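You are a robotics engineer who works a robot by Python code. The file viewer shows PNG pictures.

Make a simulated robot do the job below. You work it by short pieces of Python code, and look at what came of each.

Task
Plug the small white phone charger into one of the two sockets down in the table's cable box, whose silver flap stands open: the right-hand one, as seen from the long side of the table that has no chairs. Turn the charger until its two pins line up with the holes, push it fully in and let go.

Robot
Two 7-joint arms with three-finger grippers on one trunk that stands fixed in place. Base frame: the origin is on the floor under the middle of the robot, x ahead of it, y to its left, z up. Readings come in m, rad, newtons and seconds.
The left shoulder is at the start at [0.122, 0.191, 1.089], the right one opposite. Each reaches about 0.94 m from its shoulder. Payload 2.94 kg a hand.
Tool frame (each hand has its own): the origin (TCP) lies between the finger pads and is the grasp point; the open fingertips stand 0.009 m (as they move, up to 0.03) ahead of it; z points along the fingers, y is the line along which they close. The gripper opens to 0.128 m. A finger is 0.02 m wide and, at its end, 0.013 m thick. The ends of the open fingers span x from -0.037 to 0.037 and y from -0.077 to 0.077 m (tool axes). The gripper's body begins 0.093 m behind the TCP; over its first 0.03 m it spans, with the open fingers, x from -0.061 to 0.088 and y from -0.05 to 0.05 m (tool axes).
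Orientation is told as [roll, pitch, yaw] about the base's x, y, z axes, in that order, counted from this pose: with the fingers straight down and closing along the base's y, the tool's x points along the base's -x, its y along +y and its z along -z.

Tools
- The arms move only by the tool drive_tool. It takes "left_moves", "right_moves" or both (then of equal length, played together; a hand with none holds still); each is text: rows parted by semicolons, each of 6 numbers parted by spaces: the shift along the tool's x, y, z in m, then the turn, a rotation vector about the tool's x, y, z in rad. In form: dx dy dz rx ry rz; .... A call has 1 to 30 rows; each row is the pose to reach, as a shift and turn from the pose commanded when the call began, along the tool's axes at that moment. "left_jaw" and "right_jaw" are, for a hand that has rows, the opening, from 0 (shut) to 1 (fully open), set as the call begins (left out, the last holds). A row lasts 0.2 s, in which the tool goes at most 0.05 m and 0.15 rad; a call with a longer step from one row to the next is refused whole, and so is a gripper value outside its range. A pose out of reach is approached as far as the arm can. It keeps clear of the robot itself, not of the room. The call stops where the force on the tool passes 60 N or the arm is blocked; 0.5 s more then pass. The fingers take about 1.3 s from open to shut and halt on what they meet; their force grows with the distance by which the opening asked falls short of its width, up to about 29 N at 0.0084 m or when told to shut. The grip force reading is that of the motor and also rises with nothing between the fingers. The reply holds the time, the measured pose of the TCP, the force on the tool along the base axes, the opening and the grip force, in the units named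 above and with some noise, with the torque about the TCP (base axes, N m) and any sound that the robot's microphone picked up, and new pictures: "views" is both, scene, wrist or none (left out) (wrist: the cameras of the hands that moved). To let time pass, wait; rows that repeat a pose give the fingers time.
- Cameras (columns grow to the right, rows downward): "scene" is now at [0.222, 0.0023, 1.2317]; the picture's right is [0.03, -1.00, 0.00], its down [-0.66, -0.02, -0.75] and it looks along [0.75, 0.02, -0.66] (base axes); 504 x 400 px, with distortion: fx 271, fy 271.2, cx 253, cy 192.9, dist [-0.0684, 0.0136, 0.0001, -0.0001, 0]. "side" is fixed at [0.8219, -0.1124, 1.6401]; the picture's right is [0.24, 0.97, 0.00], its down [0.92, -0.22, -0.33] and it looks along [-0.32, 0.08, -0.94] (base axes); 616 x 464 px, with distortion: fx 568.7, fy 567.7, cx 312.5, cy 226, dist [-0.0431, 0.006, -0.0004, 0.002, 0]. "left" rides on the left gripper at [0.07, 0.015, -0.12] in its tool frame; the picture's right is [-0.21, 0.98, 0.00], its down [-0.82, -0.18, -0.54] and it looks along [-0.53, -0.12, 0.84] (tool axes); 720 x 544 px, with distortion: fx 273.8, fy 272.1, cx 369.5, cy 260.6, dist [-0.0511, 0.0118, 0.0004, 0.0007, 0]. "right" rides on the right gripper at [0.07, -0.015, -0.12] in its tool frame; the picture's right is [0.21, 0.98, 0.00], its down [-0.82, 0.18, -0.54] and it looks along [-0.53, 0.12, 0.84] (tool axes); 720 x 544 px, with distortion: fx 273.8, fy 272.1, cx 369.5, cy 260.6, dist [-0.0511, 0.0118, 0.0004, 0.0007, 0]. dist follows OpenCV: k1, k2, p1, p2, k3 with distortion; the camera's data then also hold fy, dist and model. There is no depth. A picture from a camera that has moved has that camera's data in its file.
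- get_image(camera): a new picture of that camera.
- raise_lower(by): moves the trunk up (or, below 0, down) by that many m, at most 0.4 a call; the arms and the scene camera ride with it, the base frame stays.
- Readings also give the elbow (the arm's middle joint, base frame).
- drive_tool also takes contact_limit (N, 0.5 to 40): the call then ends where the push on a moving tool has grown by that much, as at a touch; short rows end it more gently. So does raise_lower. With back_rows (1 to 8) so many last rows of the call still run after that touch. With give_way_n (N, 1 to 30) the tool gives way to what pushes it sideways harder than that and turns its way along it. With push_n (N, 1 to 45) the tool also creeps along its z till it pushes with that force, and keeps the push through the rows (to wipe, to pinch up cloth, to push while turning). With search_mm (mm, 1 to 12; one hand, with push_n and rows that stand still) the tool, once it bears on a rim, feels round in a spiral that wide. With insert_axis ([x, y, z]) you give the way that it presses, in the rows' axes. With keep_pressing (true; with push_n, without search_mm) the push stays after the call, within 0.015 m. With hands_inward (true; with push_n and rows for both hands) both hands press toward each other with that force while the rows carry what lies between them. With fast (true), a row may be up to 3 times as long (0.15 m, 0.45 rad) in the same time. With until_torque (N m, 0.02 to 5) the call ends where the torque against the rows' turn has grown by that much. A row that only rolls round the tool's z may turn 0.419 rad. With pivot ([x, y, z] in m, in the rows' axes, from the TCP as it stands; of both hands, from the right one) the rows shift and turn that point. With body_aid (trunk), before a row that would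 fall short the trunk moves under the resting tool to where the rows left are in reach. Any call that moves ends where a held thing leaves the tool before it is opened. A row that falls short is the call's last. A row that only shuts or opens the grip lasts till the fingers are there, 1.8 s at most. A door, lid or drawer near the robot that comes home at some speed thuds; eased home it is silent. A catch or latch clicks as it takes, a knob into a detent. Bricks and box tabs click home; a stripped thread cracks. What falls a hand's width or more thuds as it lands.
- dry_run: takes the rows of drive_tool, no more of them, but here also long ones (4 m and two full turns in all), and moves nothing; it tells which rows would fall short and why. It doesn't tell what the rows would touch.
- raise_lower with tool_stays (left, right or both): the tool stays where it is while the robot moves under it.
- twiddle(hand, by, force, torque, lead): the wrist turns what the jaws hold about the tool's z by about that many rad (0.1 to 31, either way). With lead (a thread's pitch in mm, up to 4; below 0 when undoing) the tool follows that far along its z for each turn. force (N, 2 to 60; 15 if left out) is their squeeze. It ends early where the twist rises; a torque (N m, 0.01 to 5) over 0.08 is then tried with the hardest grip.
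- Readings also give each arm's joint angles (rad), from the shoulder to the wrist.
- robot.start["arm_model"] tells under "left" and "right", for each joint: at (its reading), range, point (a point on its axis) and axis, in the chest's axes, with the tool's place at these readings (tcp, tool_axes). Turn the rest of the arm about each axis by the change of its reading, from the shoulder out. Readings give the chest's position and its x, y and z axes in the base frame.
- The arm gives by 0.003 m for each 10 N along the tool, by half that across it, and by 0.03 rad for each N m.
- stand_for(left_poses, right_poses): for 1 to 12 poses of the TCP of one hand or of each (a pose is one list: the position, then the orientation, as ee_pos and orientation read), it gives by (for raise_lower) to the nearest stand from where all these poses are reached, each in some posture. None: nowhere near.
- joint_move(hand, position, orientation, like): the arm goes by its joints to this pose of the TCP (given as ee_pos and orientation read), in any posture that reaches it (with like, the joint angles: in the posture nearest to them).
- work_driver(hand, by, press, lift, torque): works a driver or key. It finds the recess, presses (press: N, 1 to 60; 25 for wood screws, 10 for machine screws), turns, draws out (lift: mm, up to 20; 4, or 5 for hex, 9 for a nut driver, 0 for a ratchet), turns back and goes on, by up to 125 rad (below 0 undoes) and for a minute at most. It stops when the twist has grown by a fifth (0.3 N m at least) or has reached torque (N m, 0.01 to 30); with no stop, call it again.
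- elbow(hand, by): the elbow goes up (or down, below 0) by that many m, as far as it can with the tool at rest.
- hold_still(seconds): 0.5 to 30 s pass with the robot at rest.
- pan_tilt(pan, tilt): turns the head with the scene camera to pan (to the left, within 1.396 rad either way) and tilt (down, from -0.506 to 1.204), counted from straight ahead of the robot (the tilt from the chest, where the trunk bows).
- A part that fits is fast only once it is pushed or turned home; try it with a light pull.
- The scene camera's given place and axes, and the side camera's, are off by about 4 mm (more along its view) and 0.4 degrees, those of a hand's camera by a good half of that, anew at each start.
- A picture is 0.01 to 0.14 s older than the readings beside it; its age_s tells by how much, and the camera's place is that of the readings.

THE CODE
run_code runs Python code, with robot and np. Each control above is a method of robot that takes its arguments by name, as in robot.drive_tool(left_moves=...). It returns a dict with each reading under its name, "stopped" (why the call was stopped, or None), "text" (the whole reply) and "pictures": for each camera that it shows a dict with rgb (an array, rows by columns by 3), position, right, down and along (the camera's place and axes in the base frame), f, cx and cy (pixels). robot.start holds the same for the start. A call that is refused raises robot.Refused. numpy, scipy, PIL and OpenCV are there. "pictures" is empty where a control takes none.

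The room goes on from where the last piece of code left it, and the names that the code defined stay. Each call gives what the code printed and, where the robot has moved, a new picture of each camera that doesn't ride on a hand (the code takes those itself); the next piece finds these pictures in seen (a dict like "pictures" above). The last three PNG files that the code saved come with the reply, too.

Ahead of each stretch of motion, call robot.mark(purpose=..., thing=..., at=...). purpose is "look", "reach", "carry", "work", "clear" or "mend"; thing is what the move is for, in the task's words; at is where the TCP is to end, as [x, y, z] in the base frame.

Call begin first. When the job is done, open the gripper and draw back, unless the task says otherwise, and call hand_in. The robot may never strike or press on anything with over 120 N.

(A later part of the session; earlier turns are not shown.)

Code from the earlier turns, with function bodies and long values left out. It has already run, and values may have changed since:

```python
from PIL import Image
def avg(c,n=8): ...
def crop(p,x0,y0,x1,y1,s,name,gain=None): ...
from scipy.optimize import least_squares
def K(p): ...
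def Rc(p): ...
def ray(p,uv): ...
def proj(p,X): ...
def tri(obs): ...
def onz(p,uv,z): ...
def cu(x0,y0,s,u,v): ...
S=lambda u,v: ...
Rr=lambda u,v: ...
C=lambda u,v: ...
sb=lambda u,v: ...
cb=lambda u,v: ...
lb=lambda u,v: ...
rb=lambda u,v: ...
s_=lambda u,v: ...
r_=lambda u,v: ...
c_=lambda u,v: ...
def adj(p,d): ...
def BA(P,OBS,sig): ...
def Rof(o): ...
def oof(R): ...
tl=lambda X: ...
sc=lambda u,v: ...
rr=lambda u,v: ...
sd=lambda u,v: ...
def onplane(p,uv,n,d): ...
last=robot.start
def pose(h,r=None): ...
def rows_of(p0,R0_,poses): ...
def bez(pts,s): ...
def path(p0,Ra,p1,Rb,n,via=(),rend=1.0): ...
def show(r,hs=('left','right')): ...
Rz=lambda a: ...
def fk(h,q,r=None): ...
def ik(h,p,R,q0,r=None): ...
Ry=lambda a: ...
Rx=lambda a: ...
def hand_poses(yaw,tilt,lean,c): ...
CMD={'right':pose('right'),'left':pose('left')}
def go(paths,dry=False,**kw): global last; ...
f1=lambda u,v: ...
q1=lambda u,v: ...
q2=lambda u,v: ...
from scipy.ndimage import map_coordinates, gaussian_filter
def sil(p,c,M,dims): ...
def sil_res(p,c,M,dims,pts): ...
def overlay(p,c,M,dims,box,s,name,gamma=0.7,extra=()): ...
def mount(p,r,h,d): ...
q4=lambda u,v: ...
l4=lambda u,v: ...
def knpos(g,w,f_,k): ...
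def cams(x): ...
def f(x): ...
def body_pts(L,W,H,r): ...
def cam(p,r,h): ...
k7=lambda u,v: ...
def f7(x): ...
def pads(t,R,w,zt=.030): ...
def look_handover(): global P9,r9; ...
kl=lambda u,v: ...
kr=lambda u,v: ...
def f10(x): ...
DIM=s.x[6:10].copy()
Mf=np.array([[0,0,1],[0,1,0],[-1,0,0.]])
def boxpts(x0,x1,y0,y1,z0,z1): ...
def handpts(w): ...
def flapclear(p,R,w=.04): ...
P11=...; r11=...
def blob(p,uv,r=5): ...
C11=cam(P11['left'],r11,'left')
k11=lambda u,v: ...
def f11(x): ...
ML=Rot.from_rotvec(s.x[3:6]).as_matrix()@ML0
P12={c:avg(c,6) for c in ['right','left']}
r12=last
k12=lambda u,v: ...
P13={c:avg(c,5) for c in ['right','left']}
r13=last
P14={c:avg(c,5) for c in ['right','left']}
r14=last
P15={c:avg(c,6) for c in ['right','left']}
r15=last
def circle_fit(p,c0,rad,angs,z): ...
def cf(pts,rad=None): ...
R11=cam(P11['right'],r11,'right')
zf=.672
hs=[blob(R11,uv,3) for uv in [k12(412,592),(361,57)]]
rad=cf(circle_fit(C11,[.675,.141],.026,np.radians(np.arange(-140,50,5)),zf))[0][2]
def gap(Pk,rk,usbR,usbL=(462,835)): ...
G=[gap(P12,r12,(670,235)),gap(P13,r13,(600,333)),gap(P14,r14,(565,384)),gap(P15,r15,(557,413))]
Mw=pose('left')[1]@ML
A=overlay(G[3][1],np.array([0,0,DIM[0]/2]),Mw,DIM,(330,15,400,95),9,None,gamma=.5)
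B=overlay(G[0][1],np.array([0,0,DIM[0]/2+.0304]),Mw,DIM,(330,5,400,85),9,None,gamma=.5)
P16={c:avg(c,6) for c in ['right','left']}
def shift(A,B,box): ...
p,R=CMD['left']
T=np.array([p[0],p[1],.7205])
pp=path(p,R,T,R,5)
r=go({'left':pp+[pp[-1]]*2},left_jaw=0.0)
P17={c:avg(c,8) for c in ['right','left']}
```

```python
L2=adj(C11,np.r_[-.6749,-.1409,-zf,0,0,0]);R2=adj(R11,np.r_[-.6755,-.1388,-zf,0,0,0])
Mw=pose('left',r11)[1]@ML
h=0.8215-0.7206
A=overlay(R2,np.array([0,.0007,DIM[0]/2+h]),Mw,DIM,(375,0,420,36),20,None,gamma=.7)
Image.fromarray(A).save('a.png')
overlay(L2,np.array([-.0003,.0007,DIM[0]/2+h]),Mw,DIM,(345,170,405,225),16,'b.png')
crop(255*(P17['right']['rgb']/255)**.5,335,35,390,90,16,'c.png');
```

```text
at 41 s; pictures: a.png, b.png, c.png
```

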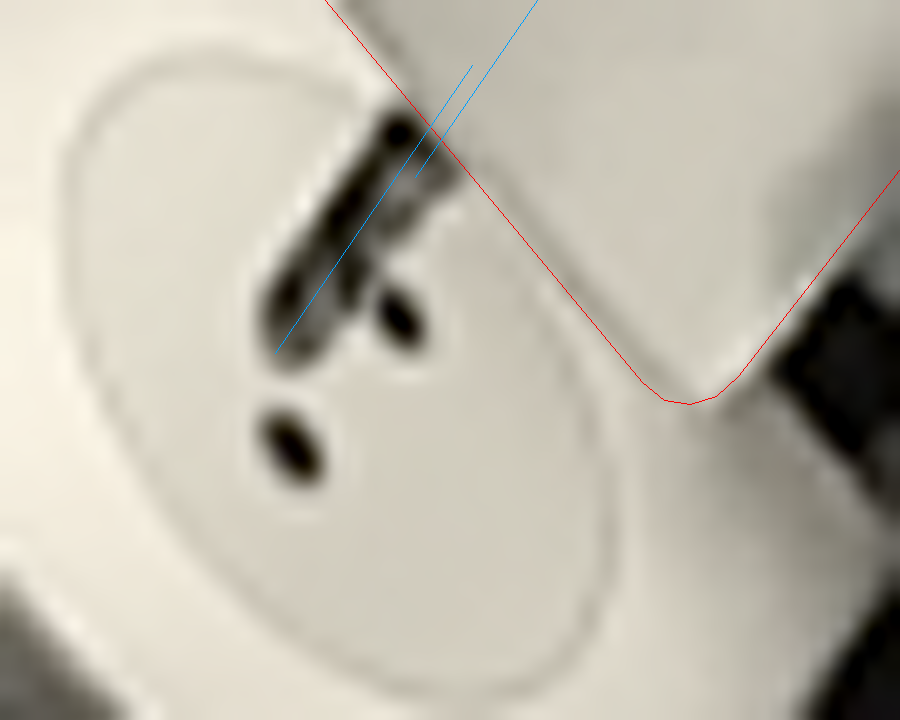

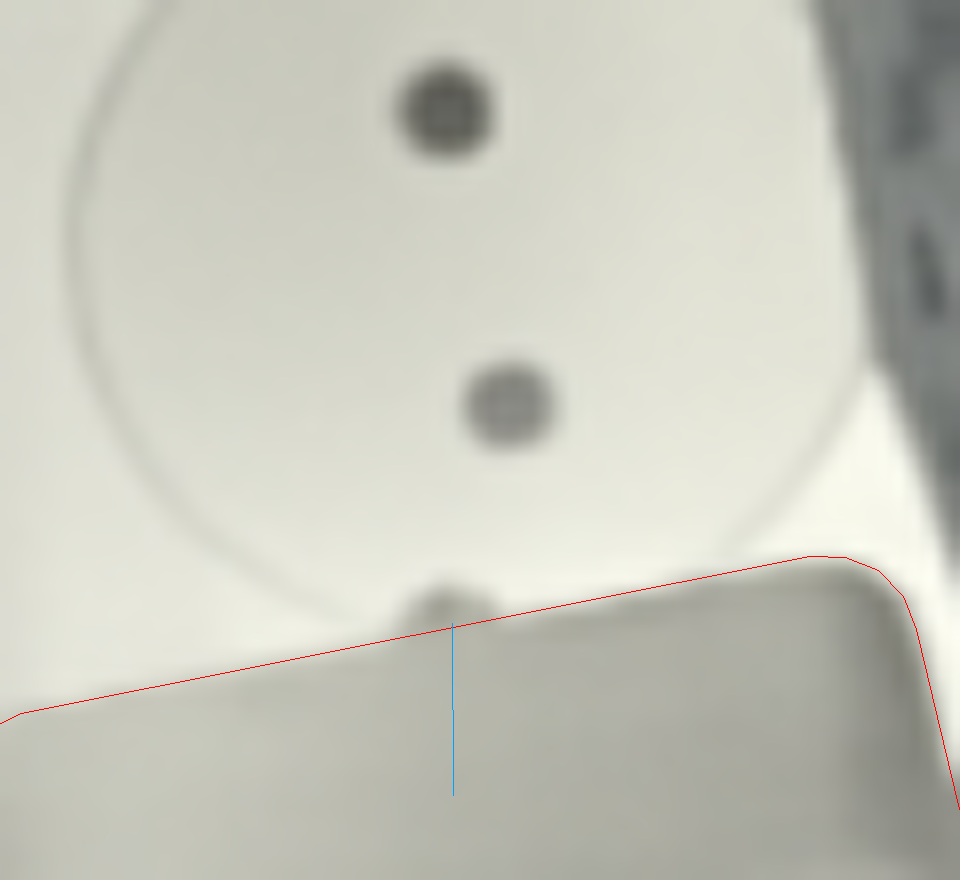

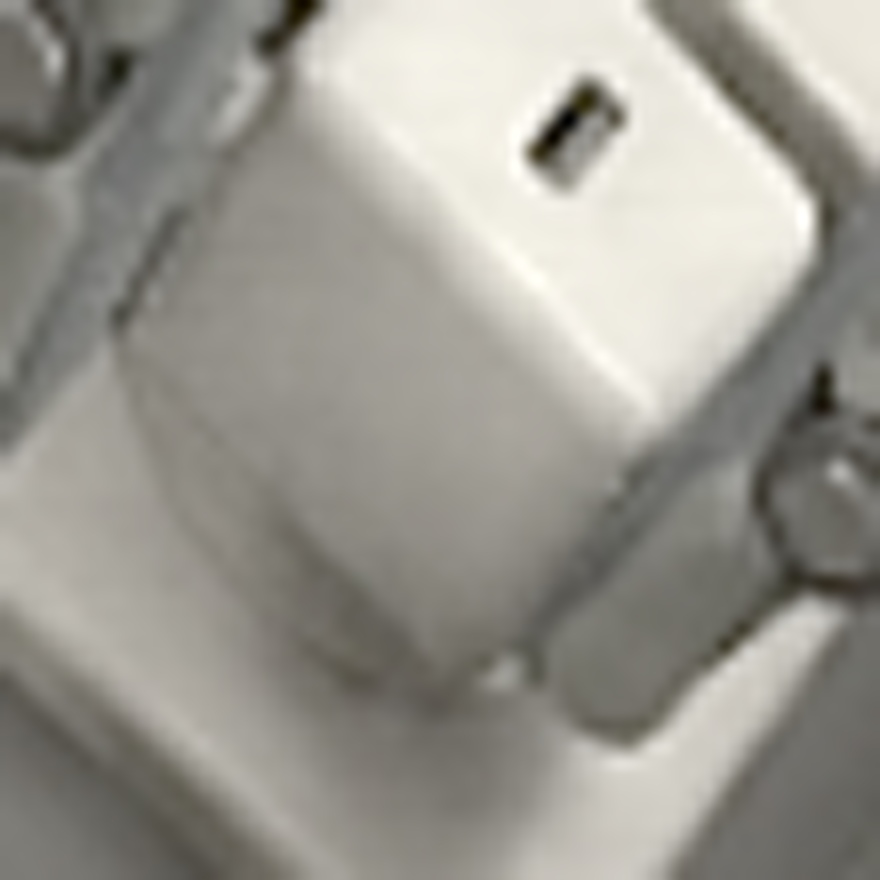

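```python
p,R=CMD['left'];T=np.array([.675,.1267,.90])
robot.mark(purpose='clear',thing='small white phone charger',at=T.tolist())
q=np.array([.6753,.1265,.7125])
r=go({'left':[(q,R)]},left_jaw=0.0)
r=go({'left':[(q,R)]},left_jaw=0.38)
if r['left_gripper_width']>0.046 and r['left_grasp_force']<3:
    P18={c:avg(c,6) for c in ['right','left']}
    r=go({'left':path(q,R,T,R,12)})
P19={c:avg(c,8) for c in ['right','left','side']};r19=last
crop(P19['left'],310,110,440,270,7,'a.png');crop(P19['right'],310,0,420,110,9,'b.png');
for A_,B_ in [(P16,P19),(P17,P19)]: print('R usb',shift(A_['right'],B_['right'],(367,39,378,51)),'holes',shift(A_['right'],B_['right'],(386,13,399,28)))
```

```text
t 41.1 stopped None
left [0.675, 0.1264, 0.7172] [-0.006, 0.0, 1.581] F [0.9, 0.5, 6.6] M [0.06, -0.05, 0.22] w 0.0398 g 27.9 q [1.546, 0.846, -0.873, 1.41, -1.974, 1.607, -0.754]
t 42.3 stopped None
left [0.675, 0.1264, 0.7172] [-0.004, -0.001, 1.585] F [0.6, 0.4, 0.0] M [-0.01, 0.0, 0.04] w 0.0482 g 0.0 q [1.546, 0.848, -0.873, 1.414, -1.974, 1.609, -0.749]
DRY: left hand would fall short: row 9, 10, 11, 12 (row 9: the arm would meet the robot's body; short by 0.009 m and 0.0 rad; the last pose is in reach with the trunk moved by 0.05 m; with body_aid the robot looks for a place from which the rows are in reach)
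R usb [-0.4814 -2.3359] holes [-0.3902 -1.9303]
R usb [0.3402 0.6873] holes [0.3166 0.6274]
at 42 s; pictures: scene, side, a.png, b.png
```

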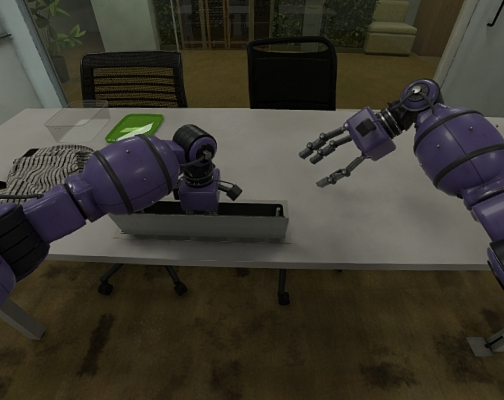

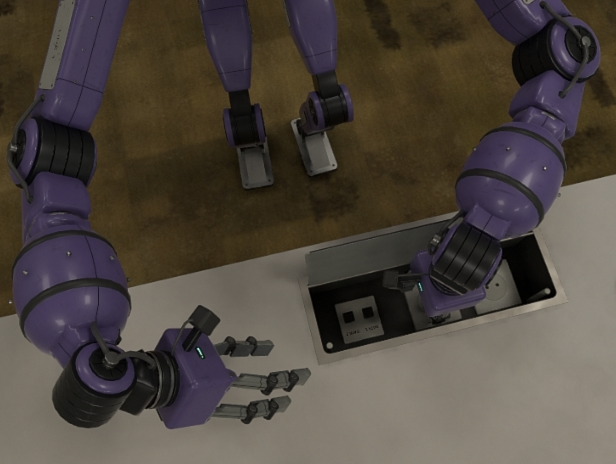

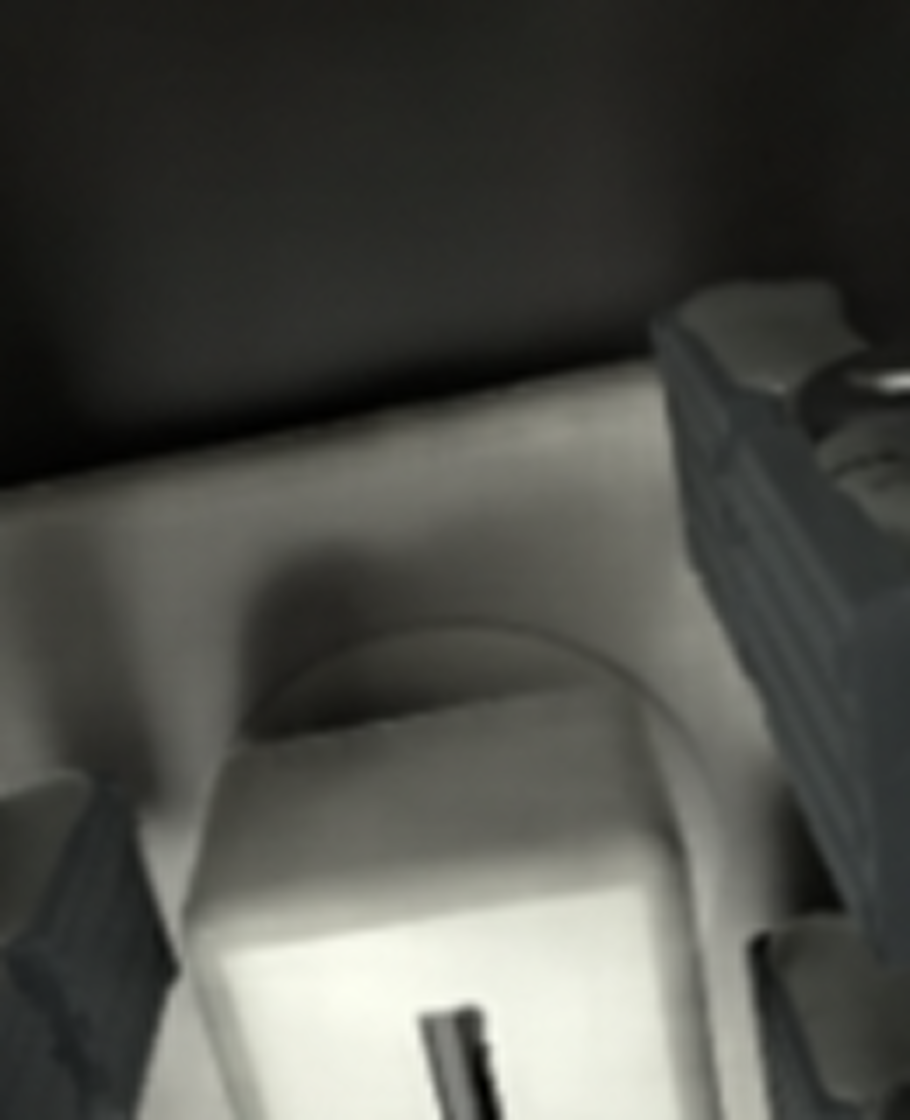

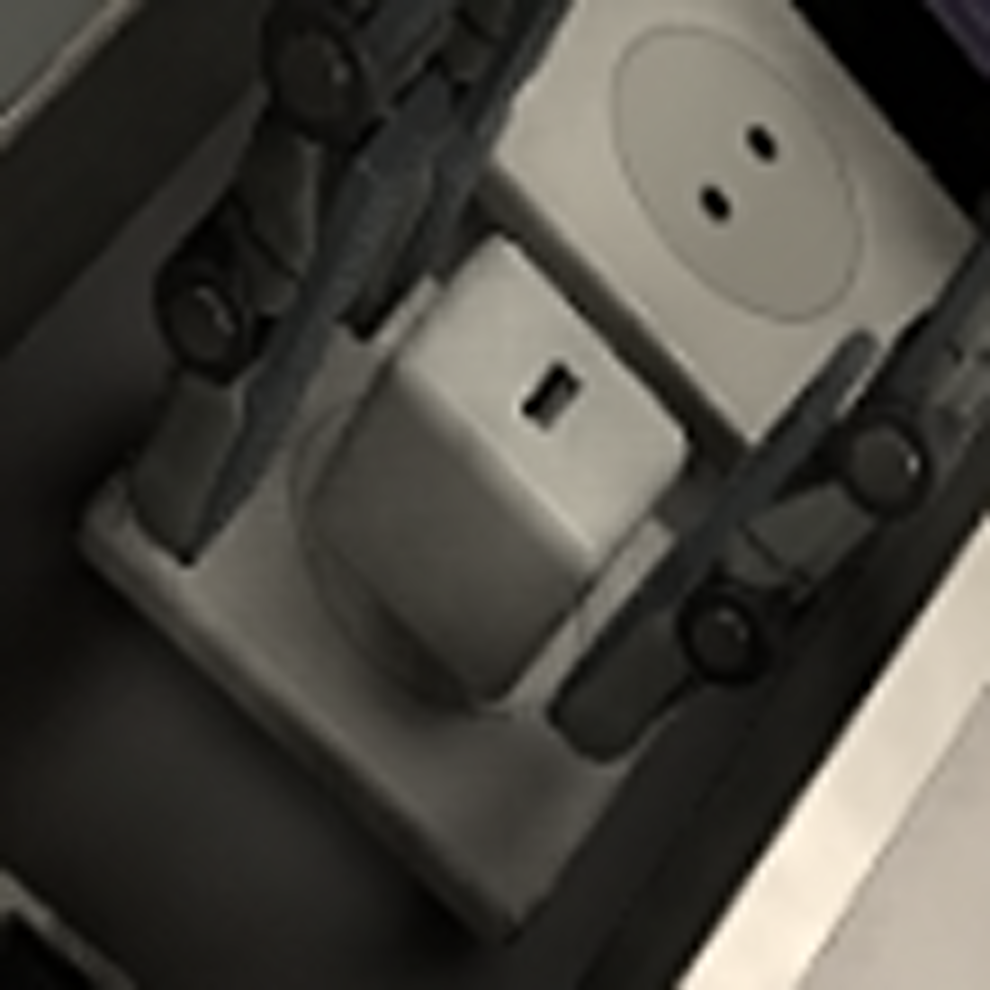

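```python
p,R=CMD['left'];T=np.array([.685,.165,.895])
robot.mark(purpose='clear',thing='small white phone charger',at=T.tolist())
pp=[]
for q,_ in path(p,R,T,R,14,via=[p+[0,0,.08],p+[0,0,.15]]):
    u=np.clip((q[2]-.77)/(T[2]-.77),0,1);pp.append((q,Rx(-0.45*u**1.5)@R))
print([round(flapclear(*q,.048),3) for q in pp],[q.round(3).tolist() for q,_ in pp[:6]])
r=go({'left':pp})
if r:
    P20={c:avg(c,8) for c in ['right','left','side']};r20=last
    crop(P20['left'],270,170,490,400,4,'a.png');crop(P20['right'],310,0,420,110,9,'b.png');crop(P20['side'],290,180,590,380,4,'c.png')
    print('R usb',shift(P19['right'],P20['right'],(367,39,378,51)),'holes',shift(P19['right'],P20['right'],(386,13,399,28)))
```

```text
[np.float64(0.01), np.float64(0.01), np.float64(0.01), np.float64(0.009), np.float64(0.009), np.float64(0.013), np.float64(0.019), np.float64(0.025), np.float64(0.03), np.float64(0.035), np.float64(0.039), np.float64(0.042), np.float64(0.044), np.float64(0.045)] [[0.675, 0.127, 0.716], [0.675, 0.127, 0.726], [0.675, 0.127, 0.74], [0.675, 0.127, 0.759], [0.676, 0.127, 0.779], [0.676, 0.129, 0.801]]
t 45.4 stopped None
left [0.6872, 0.1665, 0.897] [0.001, 0.45, 1.571] F [1.2, 0.2, -0.4] M [-0.03, -0.04, 0.01] w 0.0482 g 0.0 q [1.545, 1.04, -0.49, 1.422, -1.55, 1.684, -0.927]
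R usb [ 0.2186 -0.0698] holes [ 0.1253 -0.0585]
at 45 s; pictures: scene, side, a.png, b.png, c.png
```

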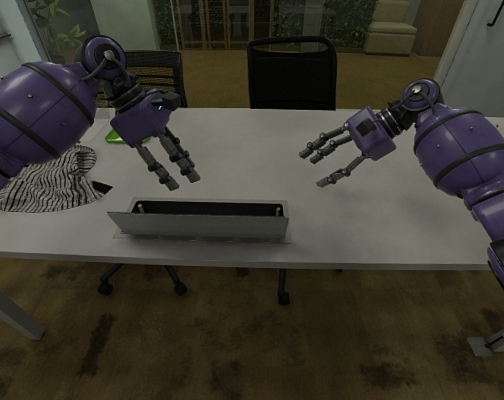

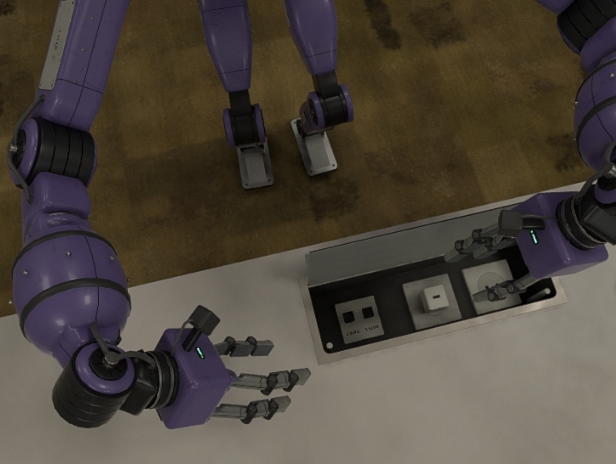

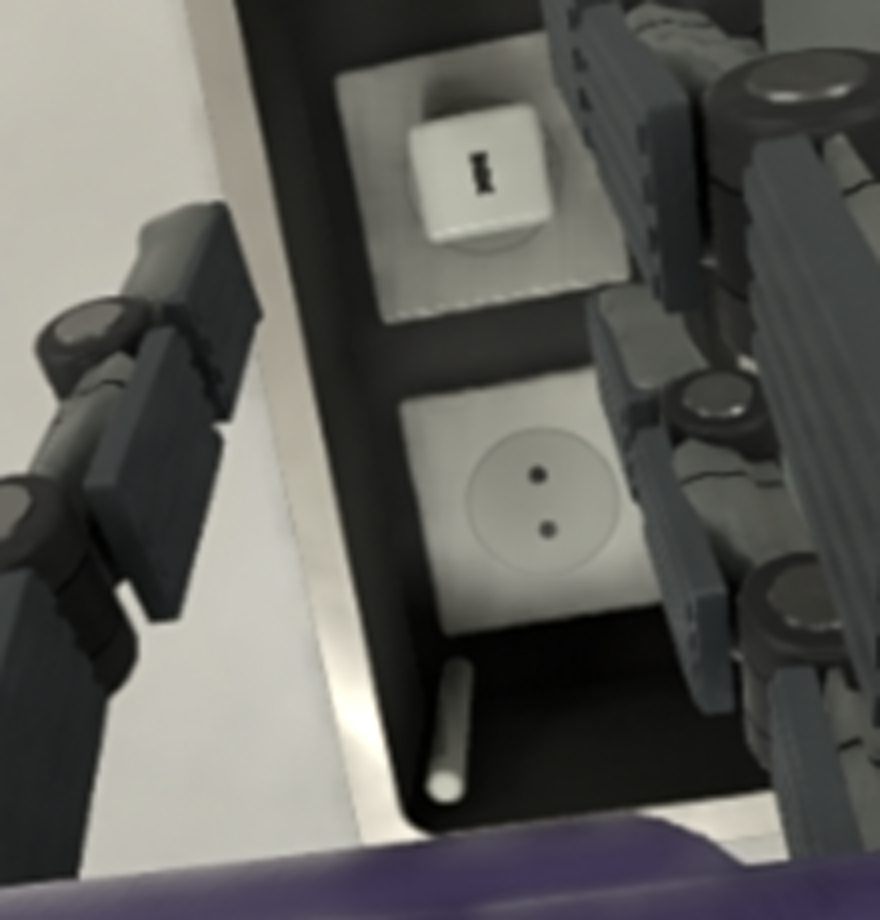

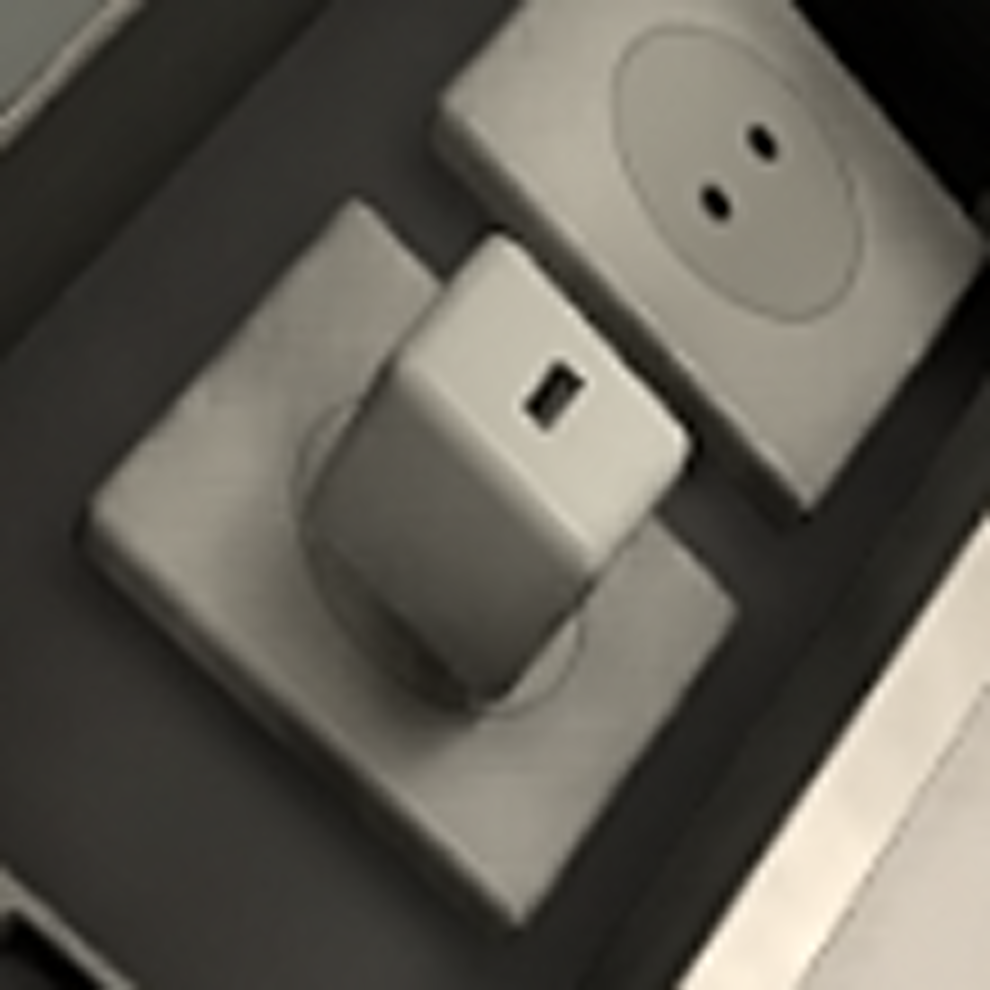

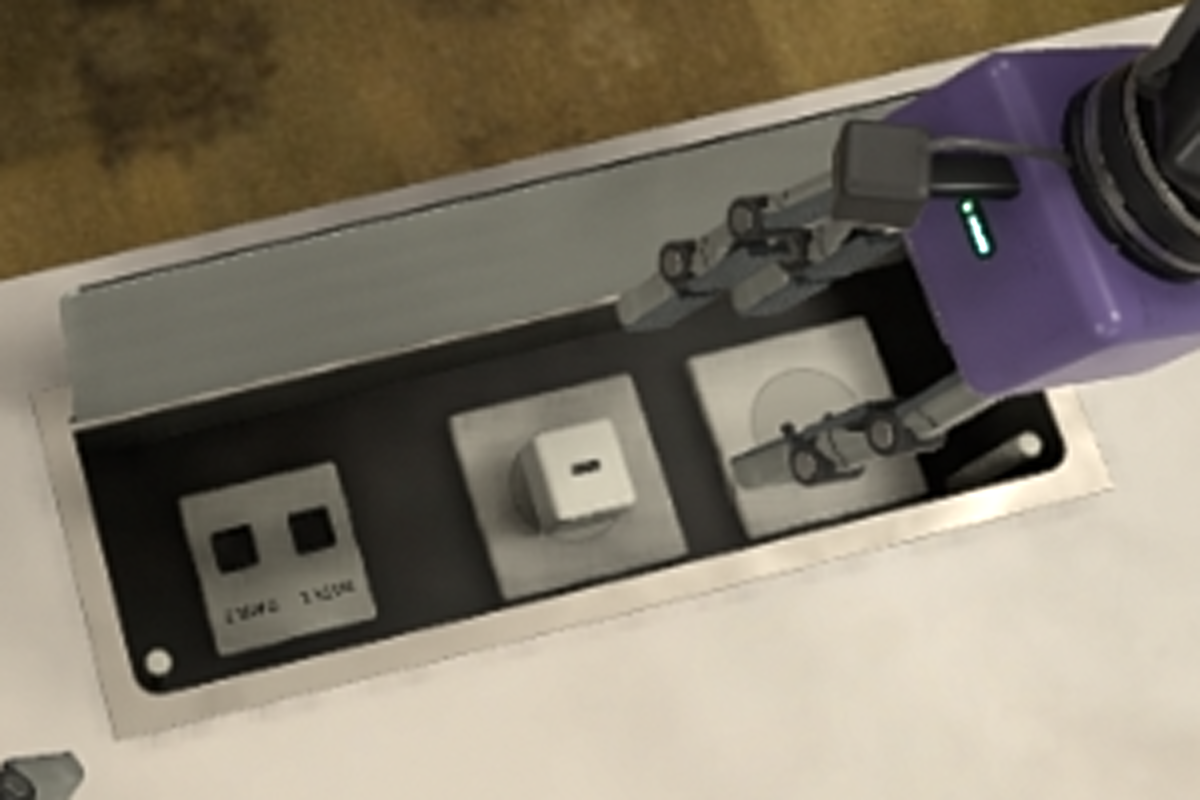

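```python
Lk=cam(P20['left'],r20,'left');Rk=cam(P20['right'],r20,'right');kk=lambda u,v:cu(270,170,4,u,v)
cr,e=cf(circle_fit(Rk,[.6755,.139],.0247,np.radians(np.r_[np.arange(-205,-150,3),np.arange(-125,-55,3),np.arange(-30,25,3)]),zf));print(cr,e)
h2R=np.mean([onz(Rk,blob(Rk,k12(*u),3),zf) for u in [(716,203),(762,143)]],0);h2L=np.mean([onz(Lk,blob(Lk,kk(*u),4),zf) for u in [(537,474),(547,529)]],0);print(h2R,h2L)
oR=np.r_[cr[:2],zf];oL=oR+h2L-h2R
L2=adj(Lk,np.r_[-oL,0,0,0]);R2=adj(Rk,np.r_[-oR,0,0,0])
u=tri([(L2,kk(482,173)),(R2,k12(554,396))]);print('back face above socket',u,'body length',DIM[0])
overlay(R2,np.r_[u[0][:2],DIM[0]/2],Mf,DIM,(330,15,400,95),11,'a.png',gamma=.5);
```

```text
[0.6751 0.14   0.0249] 0.00016549406013755853
[0.6749 0.2495 0.672 ] [0.6752 0.251  0.672 ]
back face above socket (array([-0.0004, -0.0007,  0.0347]), [array([-0.5,  0.1]), array([-0.3, -0.4])]) body length 0.034194812751558695
at 45 s; pictures: a.png
```

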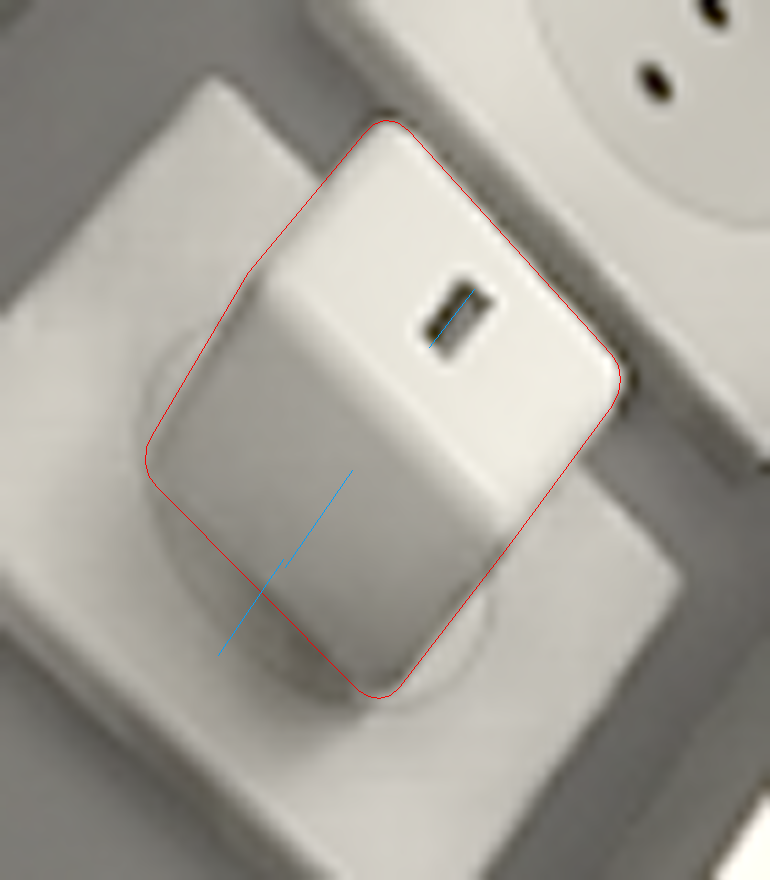

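Request:
hand_in()

```text
Handed in.
```

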